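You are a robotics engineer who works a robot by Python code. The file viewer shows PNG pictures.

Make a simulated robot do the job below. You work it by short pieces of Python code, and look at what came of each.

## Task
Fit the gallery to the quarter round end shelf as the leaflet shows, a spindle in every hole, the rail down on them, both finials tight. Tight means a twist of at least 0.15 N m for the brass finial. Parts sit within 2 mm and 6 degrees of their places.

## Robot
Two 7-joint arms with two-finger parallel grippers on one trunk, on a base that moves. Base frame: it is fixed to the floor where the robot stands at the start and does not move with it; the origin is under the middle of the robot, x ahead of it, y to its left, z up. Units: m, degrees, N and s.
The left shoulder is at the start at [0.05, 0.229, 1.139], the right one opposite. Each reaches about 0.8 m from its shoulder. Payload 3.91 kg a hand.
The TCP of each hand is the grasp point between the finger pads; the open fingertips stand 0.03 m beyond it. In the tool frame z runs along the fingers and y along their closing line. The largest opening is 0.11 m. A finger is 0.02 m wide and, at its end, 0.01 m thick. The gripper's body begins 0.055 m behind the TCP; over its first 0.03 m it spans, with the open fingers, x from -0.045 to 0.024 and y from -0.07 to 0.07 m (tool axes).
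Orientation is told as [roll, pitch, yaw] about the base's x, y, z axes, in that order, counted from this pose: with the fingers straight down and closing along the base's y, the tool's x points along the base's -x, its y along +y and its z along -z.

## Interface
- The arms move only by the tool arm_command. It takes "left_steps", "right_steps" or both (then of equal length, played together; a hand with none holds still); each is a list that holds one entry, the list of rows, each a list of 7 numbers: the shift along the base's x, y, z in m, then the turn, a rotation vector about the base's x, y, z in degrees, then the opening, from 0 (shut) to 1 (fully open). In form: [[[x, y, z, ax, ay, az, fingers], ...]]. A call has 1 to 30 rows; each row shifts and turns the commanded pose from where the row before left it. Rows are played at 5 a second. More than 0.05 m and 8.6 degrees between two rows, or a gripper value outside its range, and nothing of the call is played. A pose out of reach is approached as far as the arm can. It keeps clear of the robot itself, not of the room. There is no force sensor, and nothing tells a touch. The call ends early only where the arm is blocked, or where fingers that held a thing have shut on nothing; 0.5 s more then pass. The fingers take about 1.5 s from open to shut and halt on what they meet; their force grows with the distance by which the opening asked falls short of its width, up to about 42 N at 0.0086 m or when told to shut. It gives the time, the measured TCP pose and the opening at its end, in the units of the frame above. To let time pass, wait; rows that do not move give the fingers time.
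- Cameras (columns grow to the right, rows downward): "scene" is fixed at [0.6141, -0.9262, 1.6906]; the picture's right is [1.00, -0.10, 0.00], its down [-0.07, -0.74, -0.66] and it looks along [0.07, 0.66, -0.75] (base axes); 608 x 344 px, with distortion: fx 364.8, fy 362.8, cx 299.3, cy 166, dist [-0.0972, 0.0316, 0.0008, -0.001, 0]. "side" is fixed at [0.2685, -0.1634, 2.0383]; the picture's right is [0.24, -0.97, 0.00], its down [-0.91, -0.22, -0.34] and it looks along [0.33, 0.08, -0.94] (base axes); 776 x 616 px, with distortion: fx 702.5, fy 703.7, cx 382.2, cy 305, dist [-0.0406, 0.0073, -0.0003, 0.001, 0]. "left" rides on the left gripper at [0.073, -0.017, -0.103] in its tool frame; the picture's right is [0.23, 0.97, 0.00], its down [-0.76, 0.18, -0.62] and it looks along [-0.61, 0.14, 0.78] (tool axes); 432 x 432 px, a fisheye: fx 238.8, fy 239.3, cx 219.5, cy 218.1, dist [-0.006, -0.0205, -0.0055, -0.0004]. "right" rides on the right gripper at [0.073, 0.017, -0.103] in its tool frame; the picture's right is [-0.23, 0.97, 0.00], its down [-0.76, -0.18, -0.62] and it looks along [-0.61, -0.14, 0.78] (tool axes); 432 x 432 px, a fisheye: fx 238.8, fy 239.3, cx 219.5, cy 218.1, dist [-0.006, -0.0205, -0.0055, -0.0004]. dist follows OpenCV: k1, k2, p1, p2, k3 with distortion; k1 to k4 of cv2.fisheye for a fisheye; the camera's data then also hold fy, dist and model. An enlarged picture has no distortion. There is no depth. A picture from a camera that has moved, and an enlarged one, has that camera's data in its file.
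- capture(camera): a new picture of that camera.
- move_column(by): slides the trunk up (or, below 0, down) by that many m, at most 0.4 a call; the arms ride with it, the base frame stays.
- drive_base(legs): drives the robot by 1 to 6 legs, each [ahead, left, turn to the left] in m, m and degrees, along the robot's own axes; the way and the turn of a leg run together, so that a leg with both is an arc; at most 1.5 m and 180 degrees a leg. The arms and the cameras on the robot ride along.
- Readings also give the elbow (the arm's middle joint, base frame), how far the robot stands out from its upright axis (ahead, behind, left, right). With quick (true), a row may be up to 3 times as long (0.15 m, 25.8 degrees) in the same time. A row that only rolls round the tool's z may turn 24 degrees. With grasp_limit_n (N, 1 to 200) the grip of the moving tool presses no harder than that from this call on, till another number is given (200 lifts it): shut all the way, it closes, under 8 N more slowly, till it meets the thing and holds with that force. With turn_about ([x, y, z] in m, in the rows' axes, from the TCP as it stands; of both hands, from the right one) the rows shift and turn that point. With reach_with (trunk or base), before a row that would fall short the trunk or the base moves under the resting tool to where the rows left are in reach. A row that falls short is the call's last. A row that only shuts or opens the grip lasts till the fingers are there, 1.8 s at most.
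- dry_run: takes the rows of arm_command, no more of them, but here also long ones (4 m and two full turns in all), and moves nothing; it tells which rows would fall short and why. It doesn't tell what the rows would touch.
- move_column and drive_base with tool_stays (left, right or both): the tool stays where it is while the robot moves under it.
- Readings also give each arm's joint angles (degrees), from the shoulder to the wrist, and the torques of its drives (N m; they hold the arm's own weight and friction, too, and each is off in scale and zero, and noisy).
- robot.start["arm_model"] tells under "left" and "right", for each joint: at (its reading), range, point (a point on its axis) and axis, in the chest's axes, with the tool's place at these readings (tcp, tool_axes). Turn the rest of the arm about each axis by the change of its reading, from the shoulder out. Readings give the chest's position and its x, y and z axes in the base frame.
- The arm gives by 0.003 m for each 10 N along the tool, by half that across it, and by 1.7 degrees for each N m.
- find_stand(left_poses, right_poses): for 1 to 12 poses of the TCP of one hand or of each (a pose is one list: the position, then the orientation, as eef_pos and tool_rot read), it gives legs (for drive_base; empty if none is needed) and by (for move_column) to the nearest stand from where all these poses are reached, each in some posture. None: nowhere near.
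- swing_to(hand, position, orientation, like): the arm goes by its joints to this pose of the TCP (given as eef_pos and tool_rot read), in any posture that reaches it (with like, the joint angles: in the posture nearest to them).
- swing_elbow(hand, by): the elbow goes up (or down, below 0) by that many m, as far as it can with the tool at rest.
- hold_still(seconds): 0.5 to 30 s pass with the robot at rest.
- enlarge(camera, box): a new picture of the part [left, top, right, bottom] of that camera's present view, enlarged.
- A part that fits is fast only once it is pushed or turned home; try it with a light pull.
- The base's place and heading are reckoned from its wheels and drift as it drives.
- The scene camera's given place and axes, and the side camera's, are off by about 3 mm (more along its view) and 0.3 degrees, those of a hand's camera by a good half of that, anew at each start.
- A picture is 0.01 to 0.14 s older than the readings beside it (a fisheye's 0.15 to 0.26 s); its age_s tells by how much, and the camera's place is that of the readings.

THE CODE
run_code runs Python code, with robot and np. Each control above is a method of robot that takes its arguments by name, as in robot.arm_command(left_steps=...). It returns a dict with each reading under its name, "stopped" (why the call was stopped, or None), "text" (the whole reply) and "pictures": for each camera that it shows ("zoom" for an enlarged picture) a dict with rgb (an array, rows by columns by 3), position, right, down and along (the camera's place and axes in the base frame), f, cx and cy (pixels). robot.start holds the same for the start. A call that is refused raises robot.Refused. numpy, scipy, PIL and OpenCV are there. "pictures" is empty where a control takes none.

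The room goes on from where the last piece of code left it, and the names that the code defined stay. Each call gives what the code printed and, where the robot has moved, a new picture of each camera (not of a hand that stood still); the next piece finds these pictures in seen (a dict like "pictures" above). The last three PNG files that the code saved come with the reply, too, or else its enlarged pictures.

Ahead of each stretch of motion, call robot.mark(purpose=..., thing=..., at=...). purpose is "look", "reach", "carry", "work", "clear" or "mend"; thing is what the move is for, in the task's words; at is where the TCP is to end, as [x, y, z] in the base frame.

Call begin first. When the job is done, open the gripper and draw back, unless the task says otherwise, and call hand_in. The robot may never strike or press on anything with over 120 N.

Request:
begin()

```text
The code runs in /workdir/runs/start0.
clock: 0.0
left_eef_pos: [0.4802, 0.0102, 1.0826]
left_tool_rot: [-0.1, 0.1, 0.0]
left_opening: 0.1101
left_joint angles: [106.0, 12.0, -88.1, 77.3, -75.8, 98.4, -113.3]
left_joint torques: [15.1, -0.65, 5.76, -0.72, 0.29, -0.25, -0.09]
left_elbow: [0.3449, 0.2748, 1.2251]
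right_eef_pos: [0.3596, -0.3187, 1.1263]
right_tool_rot: [0.1, 0.0, 0.0]
right_opening: 0.1102
right_joint angles: [-10.0, 126.5, 25.4, 113.6, -52.4, 86.1, -146.1]
right_joint torques: [7.35, 8.83, 4.04, -4.76, 0.01, -0.01, -0.01]
right_elbow: [0.1023, -0.4706, 1.3248]
trunk travel left (down, up): [-0.359, 0.144]
robot x, y, heading: [0.0007, 0.0005, 0.0]
stands out: [0.526, 0.295, 0.334, 0.548]
chest position: [-0.0002, 0.0001, 1.1392]
chest axes: [[1.0, 0.0, 0.0], [0.0, 1.0, 0.0], [0.0, 0.0, 1.0]]
at 0 s; pictures: scene, right, left, side
```

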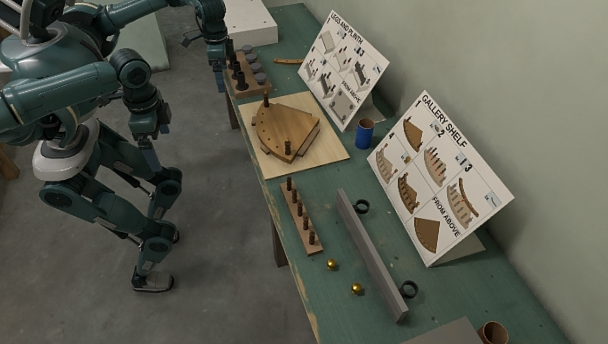

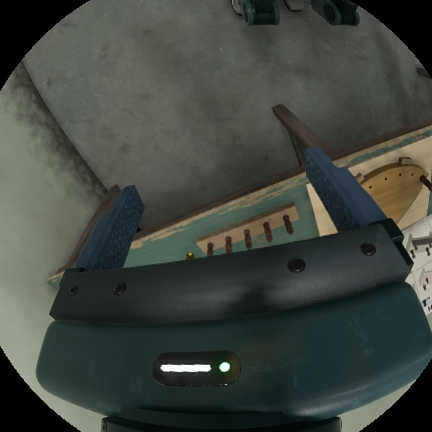

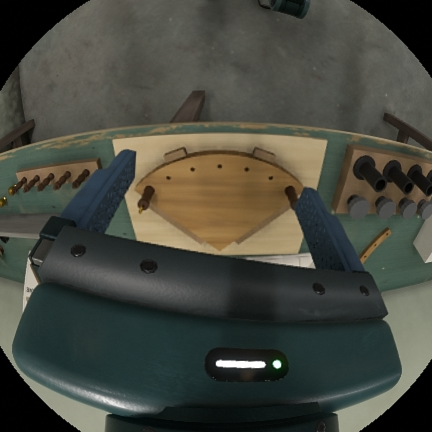

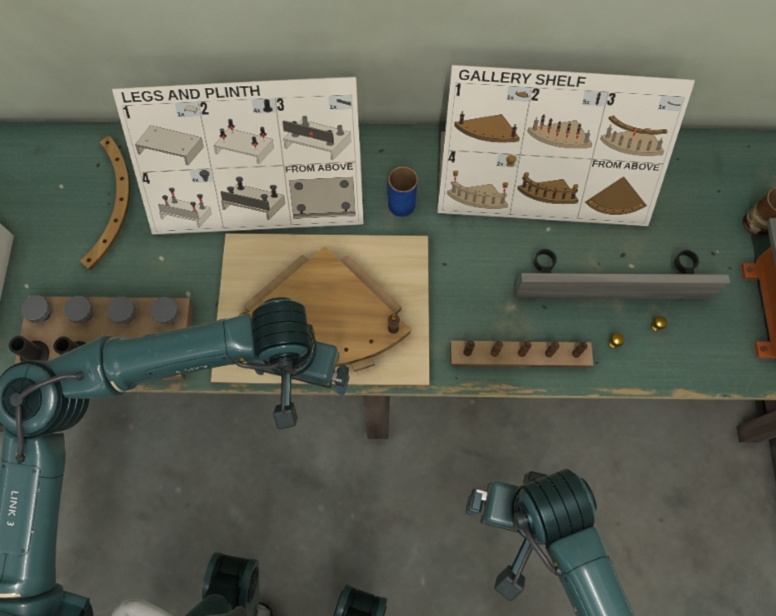

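```python
from PIL import Image
import json
def save(p,name,scale=1):
    im=Image.fromarray(p['rgb'])
    if scale!=1: im=im.resize((int(im.width*scale),int(im.height*scale)),Image.LANCZOS)
    im.save(name)
r=robot.enlarge(camera='side',box=[430,55,705,235])
p=r['pictures']['zoom']; print({k:(v if k!='rgb' else v.shape) for k,v in p.items()})
save(p,'a.png')
print(r['text'])
print(robot.start.keys())
print(robot.start['arm_model'])
for c,p in robot.start['pictures'].items(): print(c,{k:(v if k!='rgb' else v.shape) for k,v in p.items()})
```

```text
{'position': array([ 0.2685, -0.1634,  2.0383]), 'right': array([ 0.238 , -0.9713,  0.    ]), 'down': array([-0.9122, -0.2235, -0.3435]), 'along': array([ 0.3336,  0.0817, -0.9392]), 'f': 1956.4, 'cx': -133.2, 'cy': 756.7, 'age_s': 0.114, 'rgb': (616, 776, 3)}
2.78 times; it has an f, cx and cy of its own
dict_keys(['stopped', 'text', 'clock', 'left_eef_pos', 'left_tool_rot', 'left_opening', 'left_joint angles', 'left_joint torques', 'left_elbow', 'right_eef_pos', 'right_tool_rot', 'right_opening', 'right_joint angles', 'right_joint torques', 'right_elbow', 'trunk travel left (down, up)', 'robot x, y, heading', 'stands out', 'chest position', 'chest axes', 'pictures', 'arm_model'])
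{'left': {'at': [106.01, 12.01, -88.1, 77.29, -75.76, 98.4, -113.33], 'range': [[-66.0, 170.0], [-23.0, 147.0], [-147.0, 147.0], [2.0, 144.0], [-164.0, 164.0], [-115.0, 115.0], [-172.0, 172.0]], 'point': [[0.05, 0.1646, 0.0], [0.05, 0.229, 0.0], [0.1374, 0.2484, 0.0251], [0.3453, 0.274, 0.0854], [0.4005, 0.1952, 0.1044], [0.4807, 0.01, 0.1342], [0.4807, 0.01, 0.0792]], 'axis': [[0.0, -1.0, 0.0], [-0.2759, 0.0, 0.9612], [-0.9402, -0.2081, -0.2698], [0.2823, -0.0324, -0.9588], [-0.393, 0.9078, -0.1464], [0.9177, 0.3973, 0.0002], [-0.0003, 0.0002, 1.0]], 'slides': [False, False, False, False, False, False, False], 'tcp': [0.4807, 0.0099, -0.0558], 'tool_axes': [[-1.0, -0.0015, -0.0003], [-0.0015, 1.0, -0.0002], [0.0003, -0.0002, -1.0]]}, 'right': {'at': [-10.04, 126.47, 25.35, 113.65, -52.38, 86.05, -146.15], 'range': [[-66.0, 170.0], [-23.0, 147.0], [-147.0, 147.0], [2.0, 144.0], [-164.0, 164.0], [-115.0, 115.0], [-172.0, 172.0]], 'point': [[0.05, -0.1646, 0.0], [0.05, -0.229, 0.0], [0.0596, -0.3038, 0.0544], [0.1011, -0.4732, 0.1851], [0.1902, -0.4326, 0.1907], [0.3592, -0.3192, 0.1767], [0.3592, -0.3192, 0.1217]], 'axis': [[0.0, -1.0, 0.0], [-0.9847, 0.0, 0.1744], [0.1036, -0.8042, 0.5853], [-0.2949, 0.5371, 0.7903], [0.8286, 0.5557, -0.0685], [-0.557, 0.8305, 0.0], [0.0003, 0.0002, -1.0]], 'slides': [False, False, False, False, False, False, False], 'tcp': [0.3593, -0.3192, -0.0133], 'tool_axes': [[-1.0, 0.0001, -0.0003], [0.0001, 1.0, 0.0002], [0.0003, 0.0002, -1.0]]}}
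scene {'position': array([ 0.6141, -0.9262,  1.6906]), 'right': array([ 0.9951, -0.099 ,  0.    ]), 'down': array([-0.074 , -0.7436, -0.6645]), 'along': array([ 0.0658,  0.6612, -0.7473]), 'f': 364.8, 'cx': 299.3, 'cy': 166.0, 'fy': 362.8, 'dist': array([-0.0972,  0.0316,  0.0008, -0.001 ,  0.    ]), 'model': 'radial', 'age_s': 0.11, 'rgb': (344, 608, 3)}
right {'position': array([ 0.2863, -0.3021,  1.229 ]), 'right': array([0.2282, 0.9736, 0.001 ]), 'down': array([ 0.7615, -0.1791,  0.6229]), 'along': array([ 0.6066, -0.1414, -0.7823]), 'f': 238.8, 'cx': 219.5, 'cy': 218.1, 'fy': 239.3, 'dist': array([-0.006 , -0.0205, -0.0055, -0.0004]), 'model': 'fisheye', 'age_s': 0.185, 'rgb': (432, 432, 3)}
left {'position': array([ 0.4088, -0.0078,  1.1865]), 'right': array([-0.2285,  0.9735, -0.    ]), 'down': array([0.7612, 0.1787, 0.6233]), 'along': array([ 0.6069,  0.1424, -0.7819]), 'f': 238.8, 'cx': 219.5, 'cy': 218.1, 'fy': 239.3, 'dist': array([-0.006 , -0.0205, -0.0055, -0.0004]), 'model': 'fisheye', 'age_s': 0.172, 'rgb': (432, 432, 3)}
side {'position': array([ 0.2685, -0.1634,  2.0383]), 'right': array([ 0.238 , -0.9713,  0.    ]), 'down': array([-0.9122, -0.2235, -0.3435]), 'along': array([ 0.3336,  0.0817, -0.9392]), 'f': 702.5, 'cx': 382.2, 'cy': 305.0, 'fy': 703.7, 'dist': array([-0.0406,  0.0073, -0.0003,  0.001 ,  0.    ]), 'model': 'radial', 'age_s': 0.114, 'rgb': (616, 776, 3)}
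at 0 s; pictures: a.png
```

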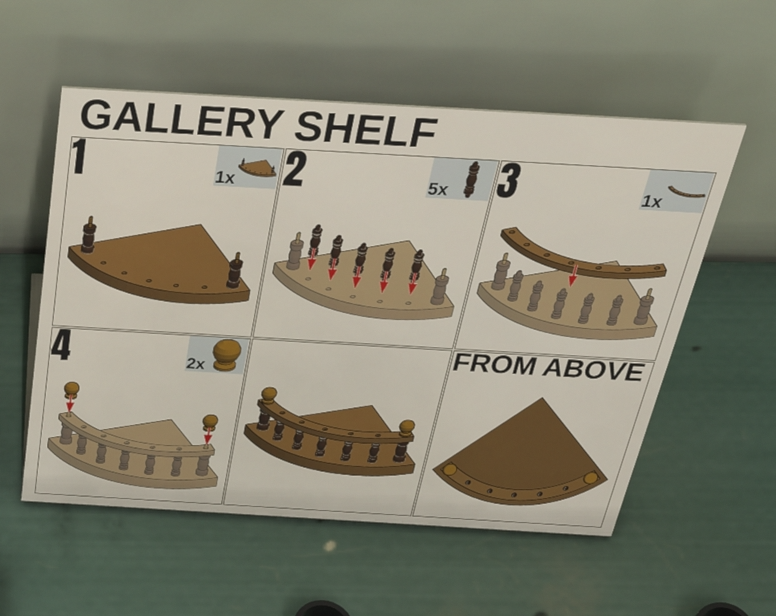

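```python
def Z(cam,box,name=None):
    p=robot.enlarge(camera=cam,box=box)['pictures']['zoom']
    if name: save(p,name)
    return p
z1=Z('side',[510,80,640,180],'a.png')
z2=Z('side',[440,130,570,230],'b.png')
z3=Z('side',[440,75,570,175],'c.png')
```

```text
at 0 s; pictures: a.png, b.png, c.png
```

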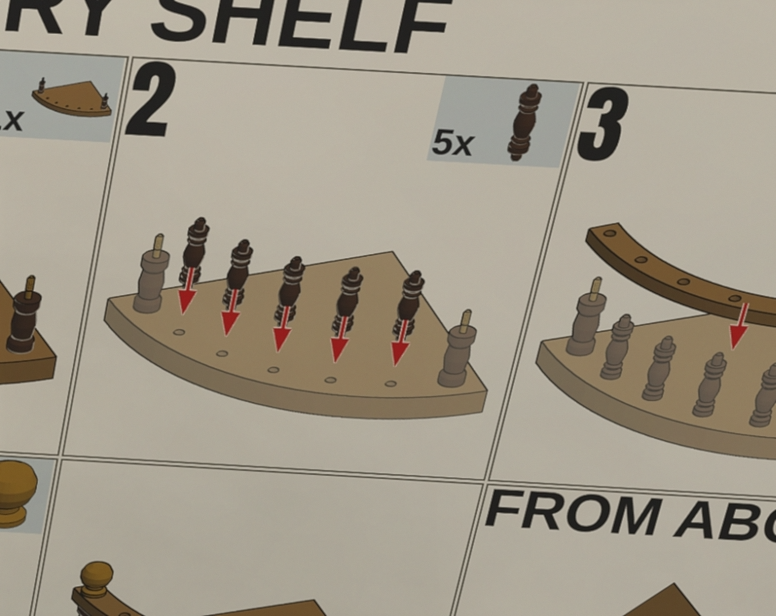

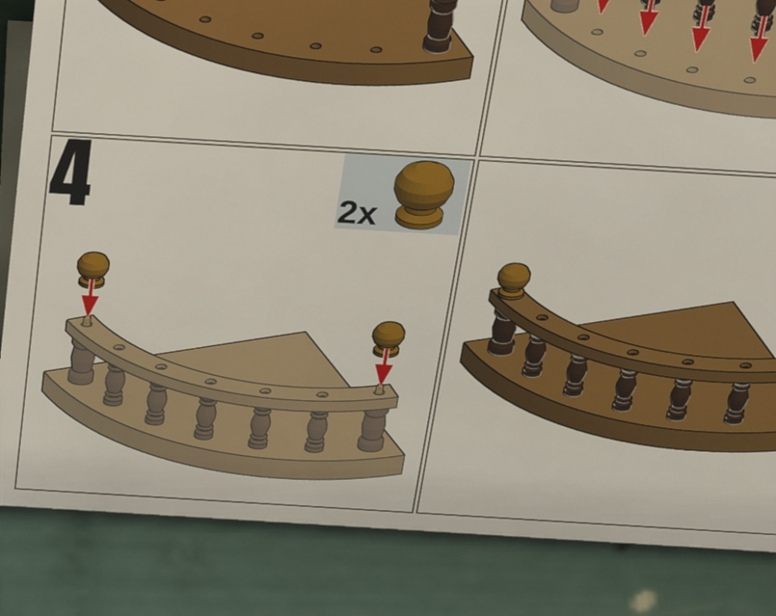

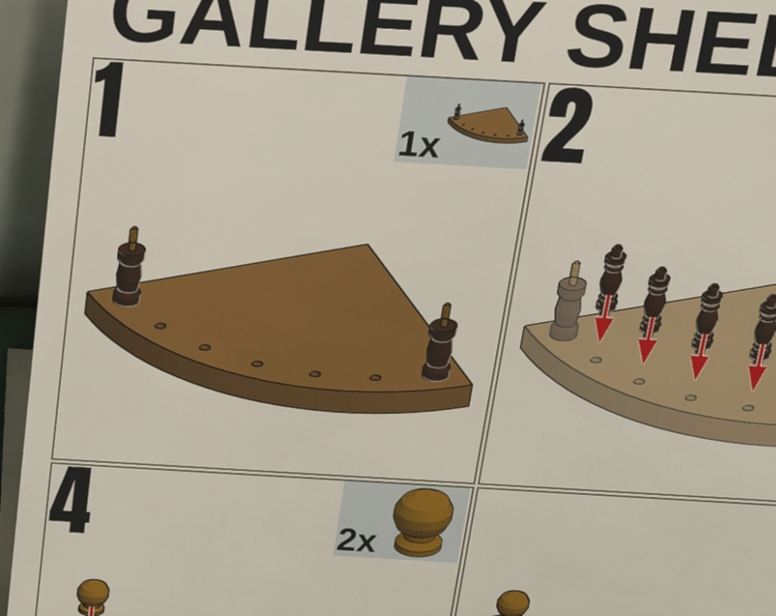

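```python
zs_sp=Z('side',[445,290,600,410],'a.png')
zs_fin=Z('side',[580,285,700,380],'b.png')
zs_rail=Z('side',[20,125,200,280],'c.png')
```

```text
at 0 s; pictures: a.png, b.png, c.png
```

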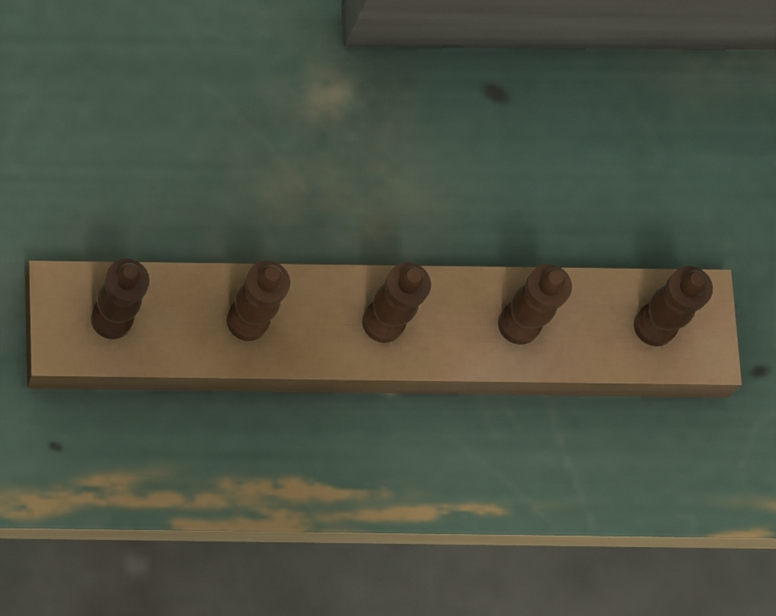

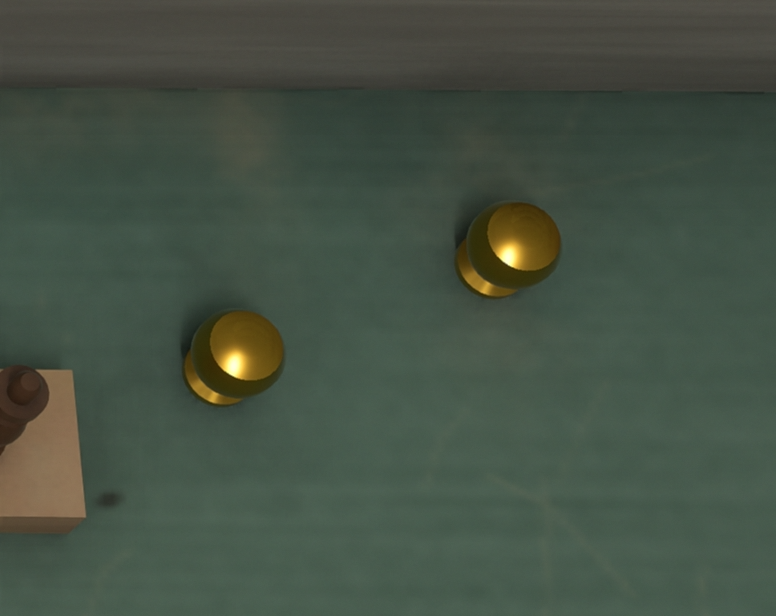

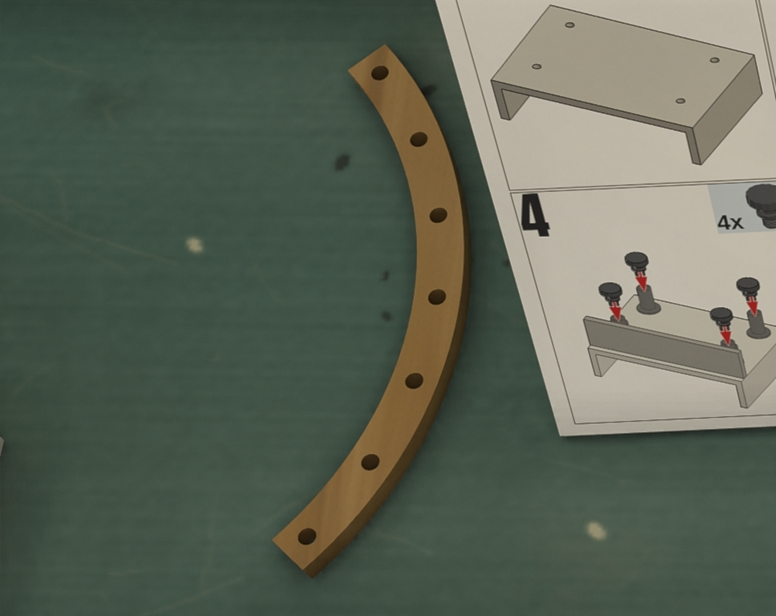

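```python
zc_sp=Z('scene',[240,170,390,260],'a.png')
zc_fin=Z('scene',[300,250,400,306],'b.png')
zc_sh=Z('scene',[220,80,370,170],'c.png')
```

```text
at 0 s; pictures: a.png, b.png, c.png
```

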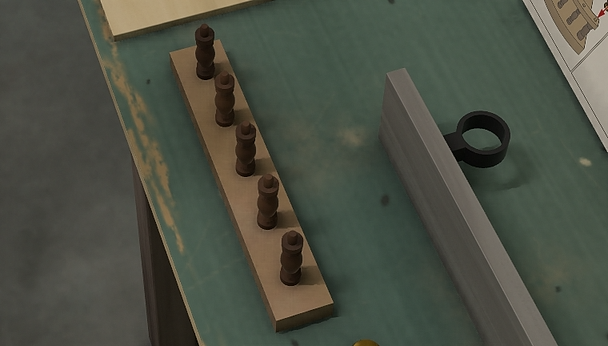

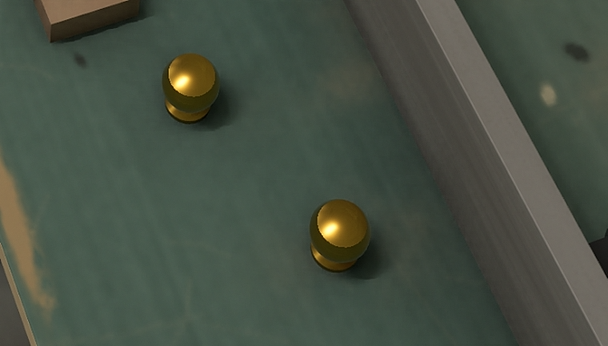

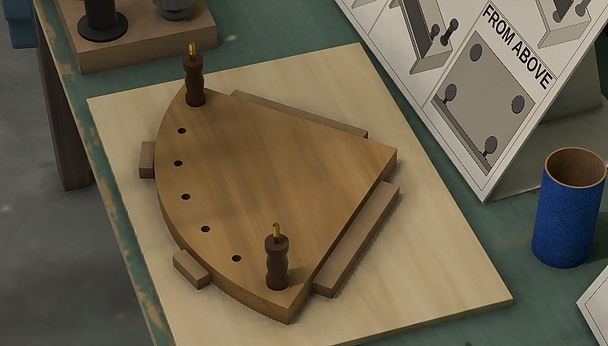

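```python
zl_sh=Z('left',[125,105,315,295],'a.png')
zs_sh=Z('side',[290,280,430,390],'b.png')
z=Z('scene',[260,200,360,257]);save(z,'c.png',2)
for p in (zl_sh,zs_sh,z): print({k:(v if k!='rgb' else v.shape) for k,v in p.items()})
```

```text
{'position': array([ 0.4088, -0.0078,  1.1865]), 'right': array([-0.2285,  0.9735, -0.    ]), 'down': array([0.7612, 0.1787, 0.6233]), 'along': array([ 0.6069,  0.1424, -0.7819]), 'f': 468.2, 'cx': 214.5, 'cy': 261.3, 'age_s': 0.172, 'rgb': (432, 432, 3)}
{'position': array([ 0.2685, -0.1634,  2.0383]), 'right': array([ 0.238 , -0.9713,  0.    ]), 'down': array([-0.9122, -0.2235, -0.3435]), 'along': array([ 0.3336,  0.0817, -0.9392]), 'f': 3888.4, 'cx': 511.4, 'cy': 141.7, 'age_s': 0.114, 'rgb': (616, 776, 3)}
{'position': array([ 0.6141, -0.9262,  1.6906]), 'right': array([ 0.9951, -0.099 ,  0.    ]), 'down': array([-0.074 , -0.7436, -0.6645]), 'along': array([ 0.0658,  0.6612, -0.7473]), 'f': 2173.1, 'cx': 239.2, 'cy': -204.0, 'age_s': 0.11, 'rgb': (346, 608, 3)}
at 0 s; pictures: a.png, b.png, c.png
```

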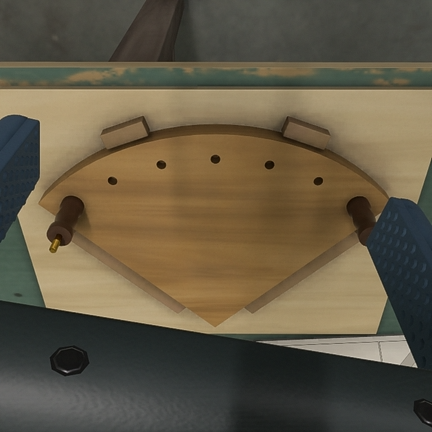

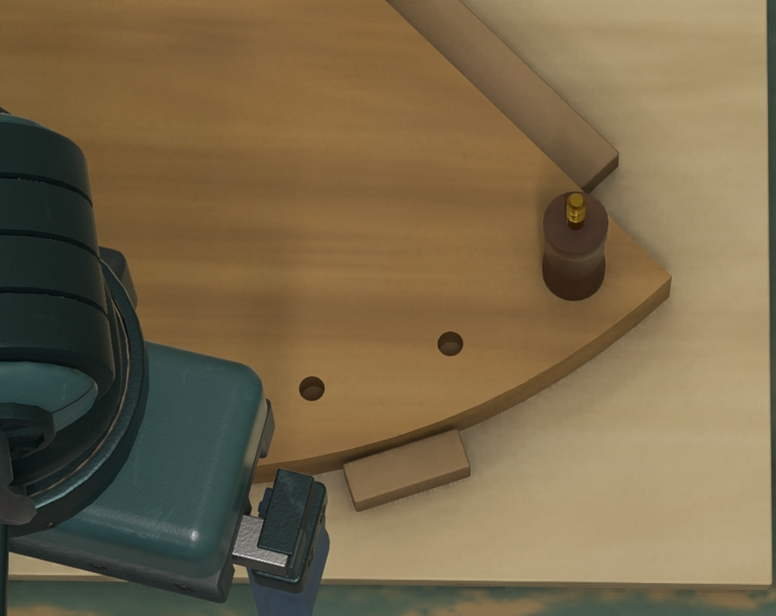

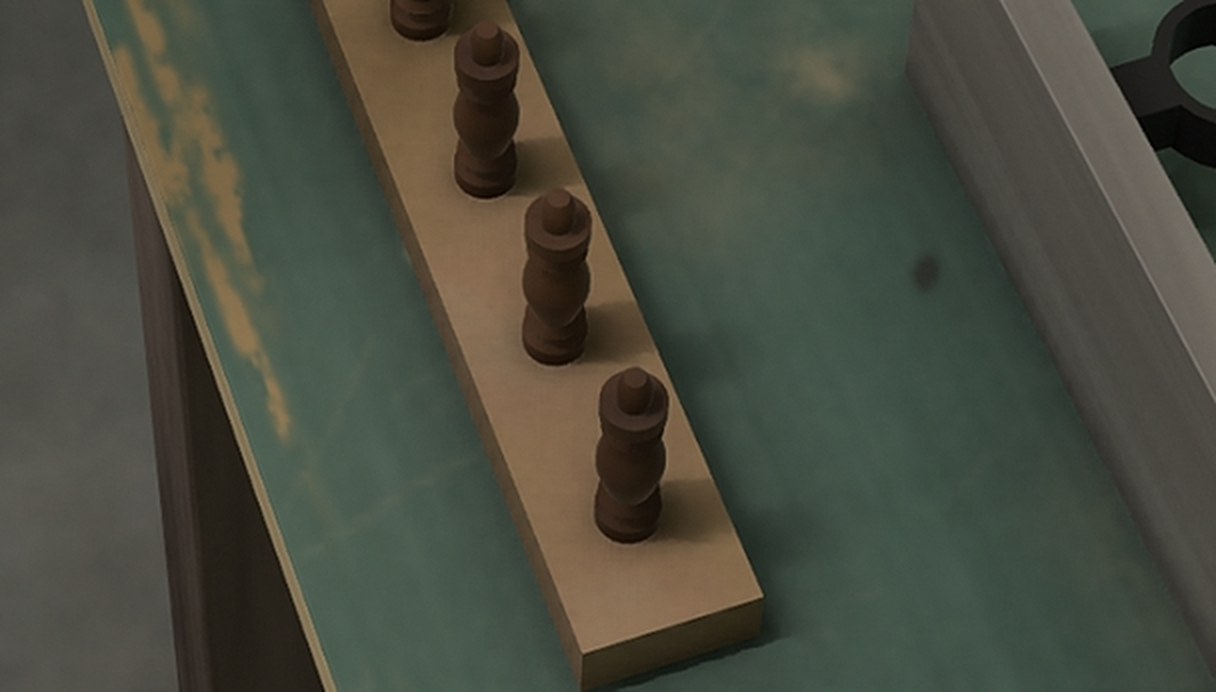

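```python
import cv2
from scipy.spatial.transform import Rotation as Rot
from scipy.optimize import least_squares
np.set_printoptions(precision=4,suppress=True,linewidth=150)
def Rm(p):
    M=np.stack([p['right'],p['down'],p['along']],1).astype(float)
    U,S,Vt=np.linalg.svd(M); return U@Vt
def nrm(p,uv):
    uv=np.array(uv,float).reshape(-1,1,2)
    K=np.array([[p['f'],0,p['cx']],[0,p.get('fy',p['f']),p['cy']],[0,0,1]])
    if 'dist' in p and p.get('model')=='fisheye': n=cv2.fisheye.undistortPoints(uv,K,np.array(p['dist']))
    elif 'dist' in p: n=cv2.undistortPoints(uv,K,np.array(p['dist']))
    else: n=(uv-[p['cx'],p['cy']])/p['f']
    return n.reshape(2)
def ray(p,uv):
    n=nrm(p,uv); d=Rm(p)@np.array([n[0],n[1],1.]); return np.array(p['position'],float),d/np.linalg.norm(d)
def proj(p,X):
    X=np.array(X,float).reshape(-1,3); c=(X-p['position'])@Rm(p)
    K=np.array([[p['f'],0,p['cx']],[0,p.get('fy',p['f']),p['cy']],[0,0,1]])
    if 'dist' in p and p.get('model')=='fisheye': o=cv2.fisheye.projectPoints(c.reshape(-1,1,3),np.zeros(3),np.zeros(3),K,np.array(p['dist']))[0].reshape(-1,2)
    elif 'dist' in p: o=cv2.projectPoints(c,np.zeros(3),np.zeros(3),K,np.array(p['dist']))[0].reshape(-1,2)
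    else: o=c[:,:2]/c[:,2:]*p['f']+[p['cx'],p['cy']]
    return o[0] if len(o)==1 else o
def tri(*obs):
    A=np.zeros((3,3));b=np.zeros(3);rs=[ray(p,uv) for p,uv in obs]
    for o,d in rs:
        M=np.eye(3)-np.outer(d,d);A+=M;b+=M@o
    X=np.linalg.solve(A,b)
    return X,[round(1000*np.linalg.norm(np.cross(X-o,d)),2) for o,d in rs]
def onz(p,uv,z):
    o,d=ray(p,uv); return o+d*(z-o[2])/d[2]
print('spindle tops')
for a,b in zip([(129,270),(270,272),(411,274),(553,275),(695,277)],[(205,26),(225,72),(246,122),(268,176),(292,234)]):
    print(tri((zs_sp,a),(zc_sp,b)))
print('rack corners')
print(tri((zs_sp,(741,385)),(zc_sp,(276,322))),tri((zs_sp,(731,270)),(zc_sp,(333,303))),tri((zs_sp,(30,375)),(zc_sp,(170,52))))
print('finials',tri((zs_fin,(238,354)),(zc_fin,(191,83))),tri((zs_fin,(514,245)),(zc_fin,(340,231))))
print('holes')
hs=[(237,258),(205,229),(185,196),(178,163),(182,130)]
hl=[(112,181),(161,164.5),(215,159),(269.5,164.5),(318,181)]
for a,b in zip(hs,hl): print(tri((zc_sh,a),(zl_sh,b)))
print(tri((zc_sh,hs[0]),(zs_sh,(450,343))),tri((zc_sh,hs[1]),(zs_sh,(312,388))))
print('stud',tri((zc_sh,(276,225)),(zs_sh,(576,201))),tri((zc_sh,(276,225)),(zl_sh,(52,248))))
```

```text
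spindle tops
(array([ 0.6548, -0.2291,  0.8582]), [np.float64(1.81), np.float64(1.81)])
(array([ 0.6659, -0.2773,  0.8591]), [np.float64(1.46), np.float64(1.46)])
(array([ 0.6772, -0.3256,  0.8589]), [np.float64(1.38), np.float64(1.38)])
(array([ 0.6885, -0.3744,  0.8585]), [np.float64(1.72), np.float64(1.72)])
(array([ 0.7   , -0.4232,  0.8575]), [np.float64(1.78), np.float64(1.78)])
rack corners
(array([ 0.6853, -0.4584,  0.7981]), [np.float64(1.26), np.float64(1.26)]) (array([ 0.7276, -0.4483,  0.7997]), [np.float64(1.21), np.float64(1.21)]) (array([ 0.6263, -0.2051,  0.7993]), [np.float64(1.74), np.float64(1.74)])
finials (array([ 0.7439, -0.4938,  0.801 ]), [np.float64(0.72), np.float64(0.72)]) (array([ 0.7963, -0.5676,  0.8012]), [np.float64(0.59), np.float64(0.59)])
holes
(array([ 0.6283, -0.0517,  0.8107]), [np.float64(2.88), np.float64(2.88)])
(array([ 0.6017, -0.0115,  0.8108]), [np.float64(3.21), np.float64(3.21)])
(array([0.585 , 0.0332, 0.8122]), [np.float64(3.27), np.float64(3.27)])
(array([0.5797, 0.081 , 0.8115]), [np.float64(3.13), np.float64(3.13)])
(array([0.5849, 0.1278, 0.8128]), [np.float64(2.98), np.float64(2.98)])
(array([ 0.6281, -0.0546,  0.8126]), [np.float64(2.38), np.float64(2.38)]) (array([ 0.6018, -0.0147,  0.8129]), [np.float64(2.92), np.float64(2.92)])
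stud (array([ 0.6622, -0.088 ,  0.8824]), [np.float64(2.43), np.float64(2.43)]) (array([ 0.6615, -0.0853,  0.88  ]), [np.float64(1.81), np.float64(1.81)])
at 0 s; pictures: none, as the robot has not moved
```

```python
S0=robot.start['pictures']
zc_rail=Z('scene',[245,20,365,88]);save(zc_rail,'a.png',2)
save(S0['scene'],'b.png',2)
for uv in [(380,72),(418,139),(438,215),(437,297),(414,381),(370,462),(307,536)]:
    print(onz(zs_rail,uv,0.793))
print('edge',onz(S0['side'],(215,393),0.783),onz(S0['side'],(700,399),0.783))
print('leaflet L', tri((S0['side'],(113,88)),(S0['scene'],(332,10))), tri((S0['side'],(357,77)),(S0['scene'],(389,62))),tri((S0['side'],(151,233)),(S0['scene'],(297,72))),tri((S0['side'],(363,223)),(S0['scene'],(342,132))))
print('leaflet R', tri((S0['side'],(452,66)),(S0['scene'],(424,90))), tri((S0['side'],(694,80)),(S0['scene'],(514,197))),tri((S0['side'],(438,212)),(S0['scene'],(367,159))),tri((S0['side'],(647,225)),(S0['scene'],(427,267))))
print('plinth',tri((S0['side'],(522,277)),(S0['scene'],(340,189))),tri((S0['side'],(728,279)),(S0['scene'],(406,310))))
print('cup',tri((S0['side'],(403,179)),(S0['scene'],(366,124))))
print('foot',onz(S0['scene'],(174,286),0.02), 'knee',tri((S0['side'],(360,600)),(S0['scene'],(165,245))))
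```

```text
[0.9242 0.5861 0.793 ]
[0.8907 0.5518 0.793 ]
[0.8507 0.5253 0.793 ]
[0.8058 0.5085 0.793 ]
[0.7581 0.5024 0.793 ]
[0.7106 0.5073 0.793 ]
[0.6655 0.5226 0.793 ]
edge [0.4759 0.2017 0.783 ] [ 0.6751 -0.6616  0.783 ]
leaflet L (array([0.8874, 0.462 , 1.0474]), [np.float64(5.84), np.float64(5.84)]) (array([1.0058, 0.0619, 1.0513]), [np.float64(3.55), np.float64(3.55)]) (array([0.7437, 0.4228, 0.7897]), [np.float64(6.2), np.float64(6.2)]) (array([0.8667, 0.0223, 0.7899]), [np.float64(3.33), np.float64(3.33)])
leaflet R (array([ 1.0712, -0.09  ,  1.0473]), [np.float64(2.53), np.float64(2.53)]) (array([ 1.1452, -0.4995,  1.049 ]), [np.float64(0.94), np.float64(0.94)]) (array([ 0.9277, -0.1162,  0.7874]), [np.float64(2.78), np.float64(2.78)]) (array([ 1.001 , -0.5256,  0.788 ]), [np.float64(0.9), np.float64(0.9)])
plinth (array([ 0.7961, -0.2942,  0.8643]), [np.float64(1.69), np.float64(1.69)]) (array([ 0.8838, -0.6592,  0.8663]), [np.float64(0.84), np.float64(0.84)])
cup (array([ 0.9291, -0.0415,  0.8807]), [np.float64(3.83), np.float64(3.83)])
foot [ 0.085  -0.1608  0.02  ] knee (array([ 0.1624, -0.144 ,  0.3936]), [np.float64(18.22), np.float64(18.22)])
at 0 s; pictures: a.png, b.png
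```

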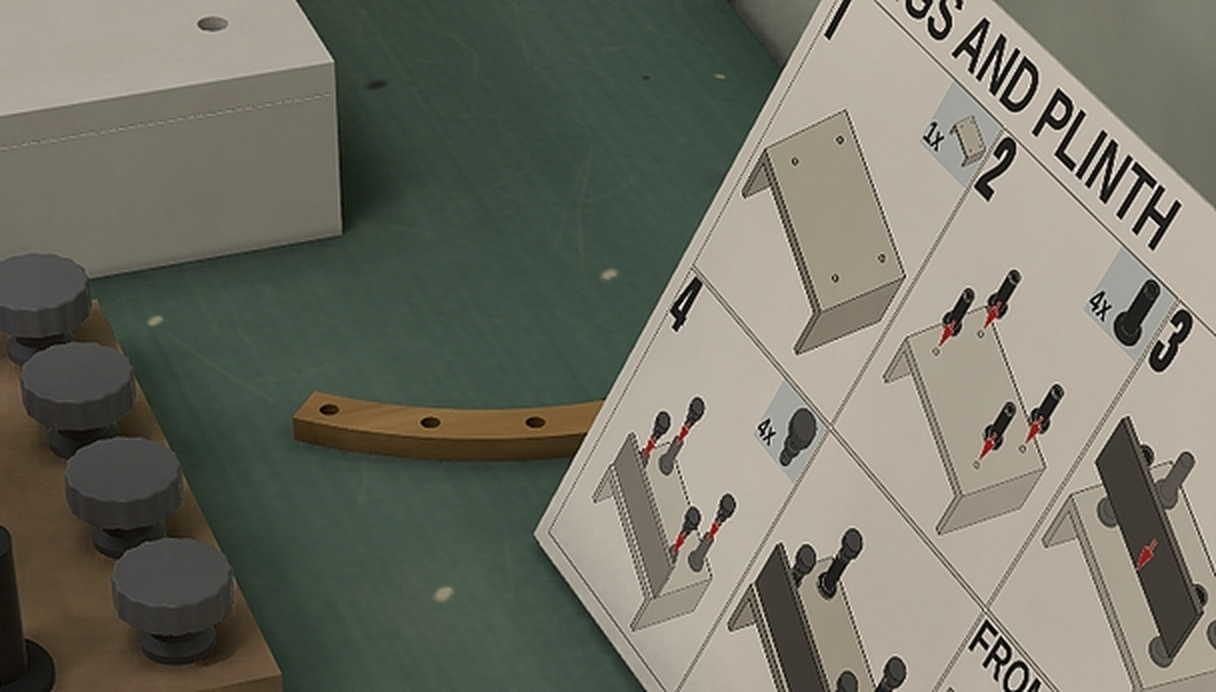

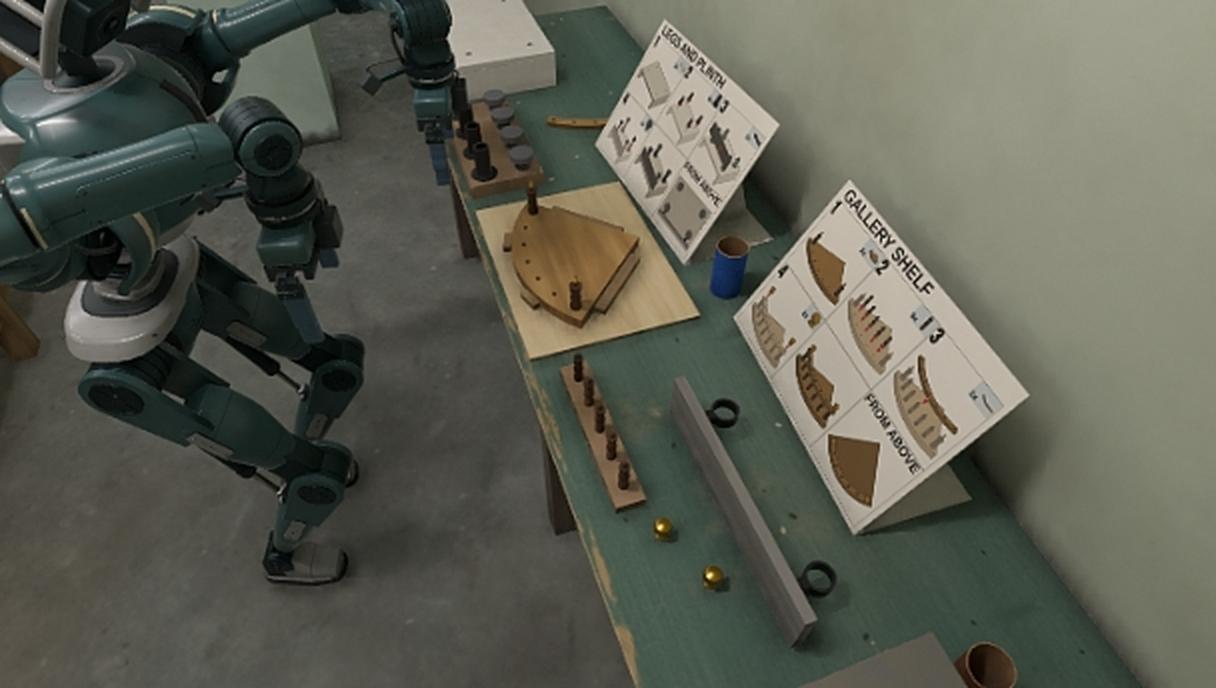

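```python
Rp=[[0.655,-0.229,0.86,0,0,13],[0.70,-0.423,0.86,0,0,13],[0.628,-0.053,0.875,0,0,13],[0.585,0.128,0.875,0,0,13],[0.796,-0.568,0.82,0,0,13],[0.744,-0.494,0.82,0,0,13],[0.662,-0.087,0.92,0,0,13],[0.60,0.173,0.92,0,0,13]]
Lp=[[0.806,0.5085,0.813,0,0,13.8],[0.585,0.033,0.90,0,0,-77],[0.78,0.5085,1.0,0,0,13.8]]
print(robot.find_stand(left_poses=Lp,right_poses=Rp))
print(robot.find_stand(right_poses=Rp))
print(robot.find_stand(left_poses=Lp))
print('bench leg',onz(S0['side'],(377,437),0.0), onz(S0['scene'],(281,266),0.0))
zg=Z('side',[455,450,625,610],'a.png')
zg2=Z('scene',[80,70,260,190]);save(zg2,'b.png',2)
```

```text
{'stopped': None, 'text': 'legs: None\nby: None', 'legs': None, 'by': None, 'pictures': {}}
{'stopped': None, 'text': 'legs: [[0.225, -0.075, 0.0], [0.0, 0.0, 15.0]]\nby: 0.0', 'legs': [[0.225, -0.075, 0.0], [0.0, 0.0, 15.0]], 'by': 0.0, 'pictures': {}}
{'stopped': None, 'text': 'legs: [[0.3, 0.15, 0.0]]\nby: -0.1', 'legs': [[0.3, 0.15, 0.0]], 'by': -0.1, 'pictures': {}}
bench leg [ 0.5943 -0.068   0.    ] [ 0.6052 -0.0918  0.    ]
at 0 s; pictures: scene, side, a.png, b.png
```

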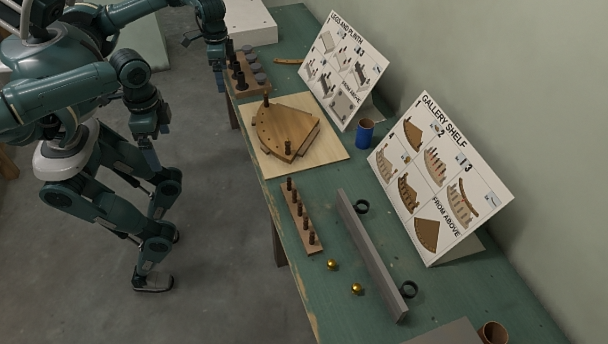

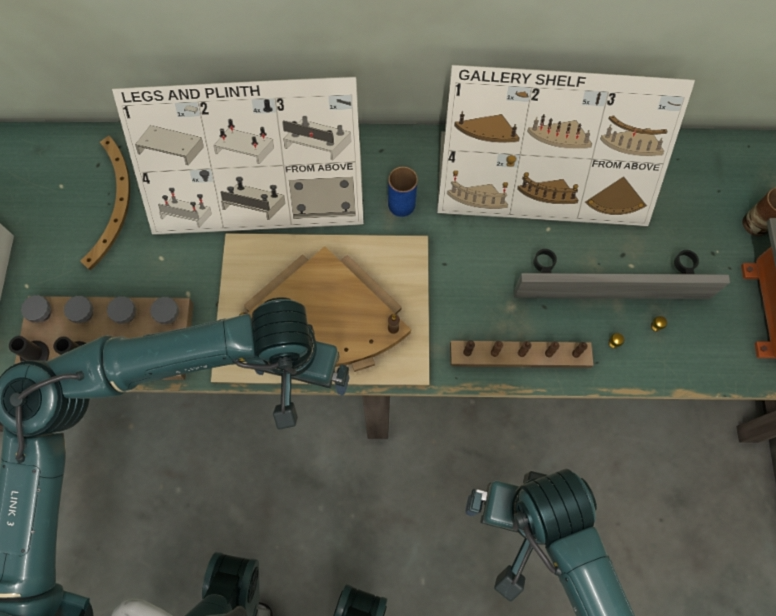

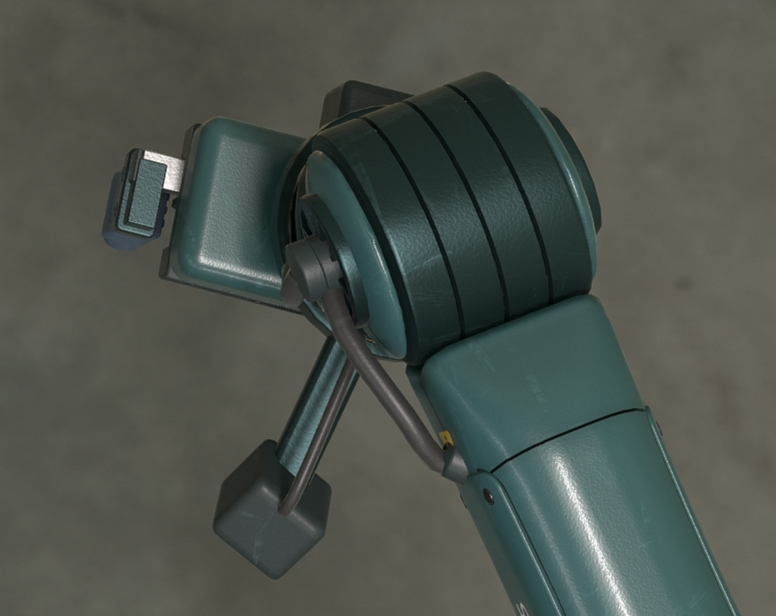

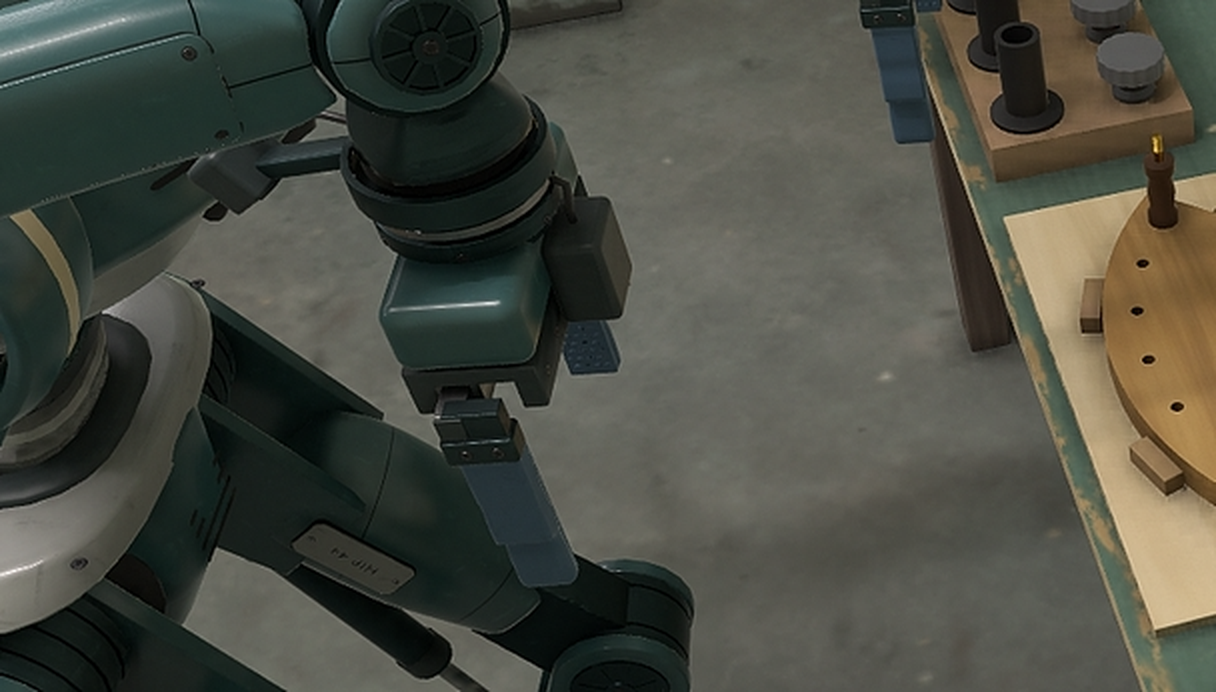

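```python
AM=robot.start['arm_model']
def fk(h,q):
    m=AM[h]; R=np.eye(3); t=np.zeros(3); pts=[]
    for i in range(7):
        a=np.array(m['axis'][i]);a/=np.linalg.norm(a);p=np.array(m['point'][i])
        pts.append(R@p+t)
        Ri=Rot.from_rotvec(a*np.radians(q[i]-m['at'][i])).as_matrix()
        t=t+R@(p-Ri@p);R=R@Ri
    return R@np.array(m['tcp'])+t, R@np.array(m['tool_axes']).T, pts
R0=np.diag([-1.,1,-1])
def Rt(rpy): return Rot.from_euler('xyz',rpy,degrees=True).as_matrix()@R0
def ik(h,pose,base,q0=None,cz=1.139):
    Rb=Rot.from_euler('z',base[2],degrees=True).as_matrix()
    P=Rb.T@(np.array(pose[:3])-[base[0],base[1],cz]);Rr=Rb.T@Rt(pose[3:])
    m=AM[h];q0=np.array(m['at'] if q0 is None else q0,float);rg=np.array(m['range'])
    def f(q):
        p,R,_=fk(h,q); return np.r_[(p-P)*1000,Rot.from_matrix(R@Rr.T).as_rotvec()*300,(q-q0)*0.002]
    s=least_squares(f,np.clip(q0,rg[:,0]+1,rg[:,1]-1),bounds=(rg[:,0],rg[:,1]))
    return s.x.round(0),round(np.linalg.norm(s.fun[:6]),1),(Rb@fk(h,s.x)[2][3]+[base[0],base[1],cz]).round(2)
for base in [(0.31,-0.01,3),(0.29,0.0,0)]:
    print(base)
    for p in Rp: print('R',p[:3],*ik('right',p,base))
    for p in Lp: print('L',p[:3],*ik('left',p,base))
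print(robot.find_stand(left_poses=Lp,right_poses=Rp[:4])['text'])
print(robot.find_stand(left_poses=Lp,right_poses=Rp[:4]+Rp[5:])['text'])
print(robot.find_stand(left_poses=Lp[1:2],right_poses=Rp)['text'])
```

```text
(0.31, -0.01, 3)
R [0.655, -0.229, 0.86] [ -55.  135.   28.  129.  -93.   48. -118.] 0.0 [ 0.58 -0.44  1.25]
R [0.7, -0.423, 0.86] [ -37.  110.    8.  109.  -83.   57. -165.] 0.0 [ 0.47 -0.52  1.21]
R [0.628, -0.053, 0.875] [-66. 147.  54. 131. -89.  55. -98.] 59.3 [ 0.63 -0.38  1.24]
R [0.585, 0.128, 0.875] [-66. 147.  64. 135. -86.  50. -93.] 206.6 [ 0.63 -0.38  1.24]
R [0.796, -0.568, 0.82] [ -66.  112.   30.   82.  -86.   52. -172.] 77.0 [ 0.51 -0.51  1.17]
R [0.744, -0.494, 0.82] [ -66.  106.   36.   92.  -88.   58. -172.] 25.5 [ 0.48 -0.53  1.16]
R [0.662, -0.087, 0.92] [ -66.  147.   59.  125.  -82.   64. -105.] 16.2 [ 0.63 -0.38  1.24]
R [0.6, 0.173, 0.92] [-66. 147.  71. 132. -80.  53. -95.] 230.2 [ 0.63 -0.38  1.24]
L [0.806, 0.5085, 0.813] [  79.   55.  -99.   56.  -85.   71. -169.] 0.0 [0.52 0.47 1.1 ]
L [0.585, 0.033, 0.9] [  91.   20. -101.  127.  -96.   80. -152.] 0.0 [0.64 0.32 1.14]
L [0.78, 0.5085, 1.0] [ 100.   65.  -96.   70.  -87.   95. -164.] 0.0 [0.48 0.5  1.16]
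(0.29, 0.0, 0)
R [0.655, -0.229, 0.86] [ -56.  141.   29.  123.  -86.   45. -126.] 0.0 [ 0.55 -0.42  1.26]
R [0.7, -0.423, 0.86] [ -49.  119.   17.  101.  -75.   53. -171.] 0.0 [ 0.47 -0.5   1.23]
R [0.628, -0.053, 0.875] [ -66.  147.   54.  128.  -87.   55. -105.] 65.8 [ 0.59 -0.38  1.24]
R [0.585, 0.128, 0.875] [-66. 147.  64. 134. -85.  50. -97.] 210.1 [ 0.59 -0.38  1.24]
R [0.796, -0.568, 0.82] [ -66.  121.   26.   79.  -80.   48. -172.] 91.9 [ 0.5  -0.49  1.19]
R [0.744, -0.494, 0.82] [ -66.  116.   31.   88.  -82.   53. -172.] 38.2 [ 0.48 -0.5   1.18]
R [0.662, -0.087, 0.92] [ -66.  147.   59.  121.  -81.   63. -112.] 26.5 [ 0.59 -0.38  1.24]
R [0.6, 0.173, 0.92] [-66. 147.  70. 131. -80.  52. -99.] 234.9 [ 0.59 -0.38  1.24]
L [0.806, 0.5085, 0.813] [  79.   57.  -99.   55.  -84.   71. -169.] 0.0 [0.52 0.48 1.1 ]
L [0.585, 0.033, 0.9] [  91.   22. -101.  125.  -95.   80. -153.] 0.0 [0.64 0.32 1.14]
L [0.78, 0.5085, 1.0] [ 101.   66.  -96.   70.  -87.   95. -163.] 0.0 [0.48 0.5  1.16]
legs: [[0.3, 0.15, 0.0]]
by: -0.1
legs: [[0.3, 0.15, 0.0]]
by: -0.1
legs: [[0.225, -0.075, 0.0], [0.0, 0.0, 15.0]]
by: 0.0
at 0 s; pictures: scene, side
```

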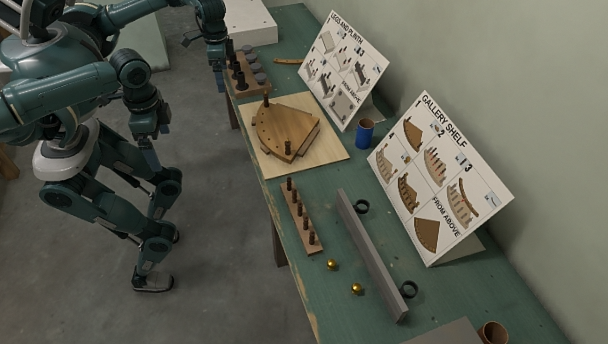

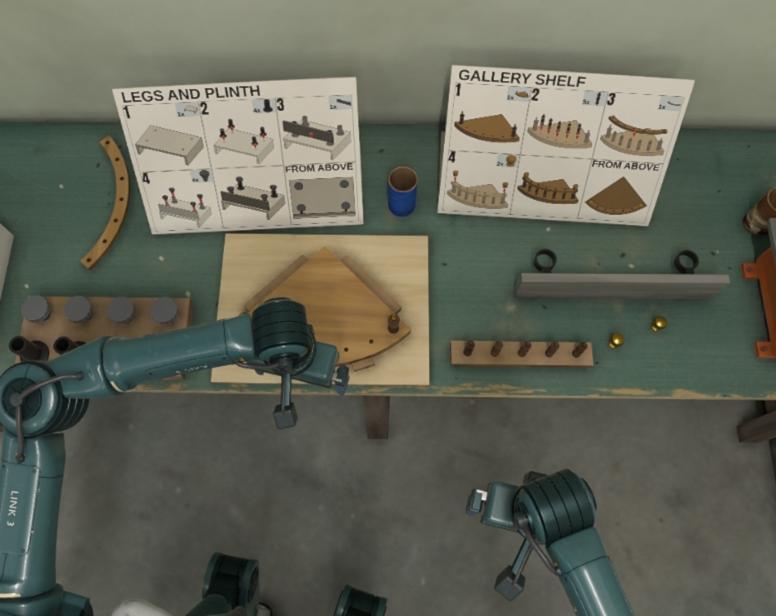

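```python
def zoom_at(cam,X,times=6,native=None):
    n=native or robot.capture(camera=cam)['pictures'][cam]
    H,W=n['rgb'].shape[:2];u,v=proj(n,X);w,h=W/times,H/times
    l=np.clip(u-w/2,0,W-w);t=np.clip(v-h/2,0,H-h)
    return Z(cam,[int(round(l)),int(round(t)),int(round(l+w)),int(round(t+h))])
SP=np.array([[0.6548,-0.2291,0.8582],[0.6659,-0.2773,0.8591],[0.6772,-0.3256,0.8589],[0.6885,-0.3744,0.8585],[0.7,-0.4232,0.8575]])
HO=np.array([[0.6283,-0.0517,0.8107],[0.6017,-0.0115,0.8108],[0.585,0.0332,0.8122],[0.5797,0.081,0.8115],[0.5849,0.1278,0.8128]])
FI=np.array([[0.7439,-0.4938,0.801],[0.7963,-0.5676,0.8012]])
PO=np.array([[0.662,-0.087,0.881],[0.601,0.173,0.881]])
REF={'scene':[],'side':[],'left':[]}
for X in [SP[0]-[0,0,.03],SP[2]-[0,0,.03],SP[4]-[0,0,.03],FI.mean(0),PO[0]-[0,0,.035],HO[1],HO[3],PO[1]-[0,0,.035],[0.78,0.08,0.81]]:
    REF['scene'].append(zoom_at('scene',X,6,S0['scene']))
for X in [SP[1],SP[3],FI.mean(0),HO[0],[0.72,0.51,0.79],[0.8,0.51,0.79],[0.88,0.54,0.79],[0.76,0.08,0.81]]:
    REF['side'].append(zoom_at('side',X,6,S0['side']))
for X in [PO[0]-[0,0,.035],HO[0],HO[1],HO[2],HO[3],HO[4],[0.78,0.08,0.81]]:
    REF['left'].append(zoom_at('left',X,6,S0['left']))
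def crop(p,X,w,h,s):
    u,v=proj(p,X);M=np.array([[s,0,w/2-s*u],[0,s,h/2-s*v]])
    q=dict(p);q['rgb']=cv2.warpAffine(p['rgb'],M,(w,h),flags=cv2.INTER_CUBIC);q['f']=p['f']*s;q['cx']=p['cx']*s+M[0,2];q['cy']=p['cy']*s+M[1,2]
    if 'fy' in p:q['fy']=p['fy']*s
    return q
def gam(im,g=0.6): return (255*(im/255.)**g).astype(np.uint8)
c1=crop(REF['scene'][4],PO[0]-[0,0,.035],450,800,5);c2=crop(REF['scene'][2],SP[4]-[0,0,.03],450,800,7)
Image.fromarray(gam(np.hstack([c1['rgb'],c2['rgb']]))).save('a.png')
Image.fromarray(gam(cv2.resize(z1['rgb'][70:175,480:570],None,fx=7,fy=7,interpolation=cv2.INTER_CUBIC))).save('b.png')
Image.fromarray(gam(np.hstack([REF['left'][0]['rgb'],REF['left'][3]['rgb']]))).save('c.png')
base=(0.29,0.015,8)
for p in Rp: print('R',p[:3],*ik('right',p[:5]+[0],base,q0=[90,40,110,100,-70,60,-130]))
for p in [[0.806,0.5085,0.813,0,0,193.8],[0.585,0.033,0.90,0,0,103],[0.76,0.52,1.0,0,0,193.8]]: print('L',p[:3],*ik('left',p,base))
print(onz(S0['scene'],(118,45),1.1))
```

```text
R [0.655, -0.229, 0.86] [123. -23. 147. 128. -92. -41. -80.] 13.7 [ 0.61 -0.06  1.28]
R [0.7, -0.423, 0.86] [ 117.    7.  133.  105. -114.  -42.  -83.] 0.0 [ 0.65 -0.22  1.27]
R [0.628, -0.053, 0.875] [124. -23. 147. 127. -95. -56. -78.] 164.8 [ 0.6  -0.06  1.28]
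R [0.585, 0.128, 0.875] [120. -23. 147. 128. -90. -70. -83.] 325.3 [ 0.61 -0.06  1.27]
R [0.796, -0.568, 0.82] [  88.   27.  120.   48. -108.  -68.  -64.] 0.0 [ 0.66 -0.32  1.12]
R [0.744, -0.494, 0.82] [ 103.   16.  129.   81. -113.  -51.  -77.] 0.0 [ 0.67 -0.26  1.19]
R [0.662, -0.087, 0.92] [ 131.  -23.  147.  121. -109.  -56.  -63.] 130.7 [ 0.58 -0.06  1.32]
R [0.6, 0.173, 0.92] [ 170.  147.  136.  144. -162.   83. -114.] 285.8 [ 0.36 -0.37  0.87]
L [0.806, 0.5085, 0.813] [  71.   26. -147.    2. -164.  -81. -172.] 295.5 [0.55 0.41 1.03]
L [0.585, 0.033, 0.9] [ 84.  11. -95. 117. -98.  87.  21.] 0.0 [0.6  0.33 1.11]
L [0.76, 0.52, 1.0] [ 170.  -23. -147.  144. -138.    8. -172.] 429.0 [0.39 0.13 1.41]
[0.1362 0.1778 1.1   ]
at 0 s; pictures: a.png, b.png, c.png
```

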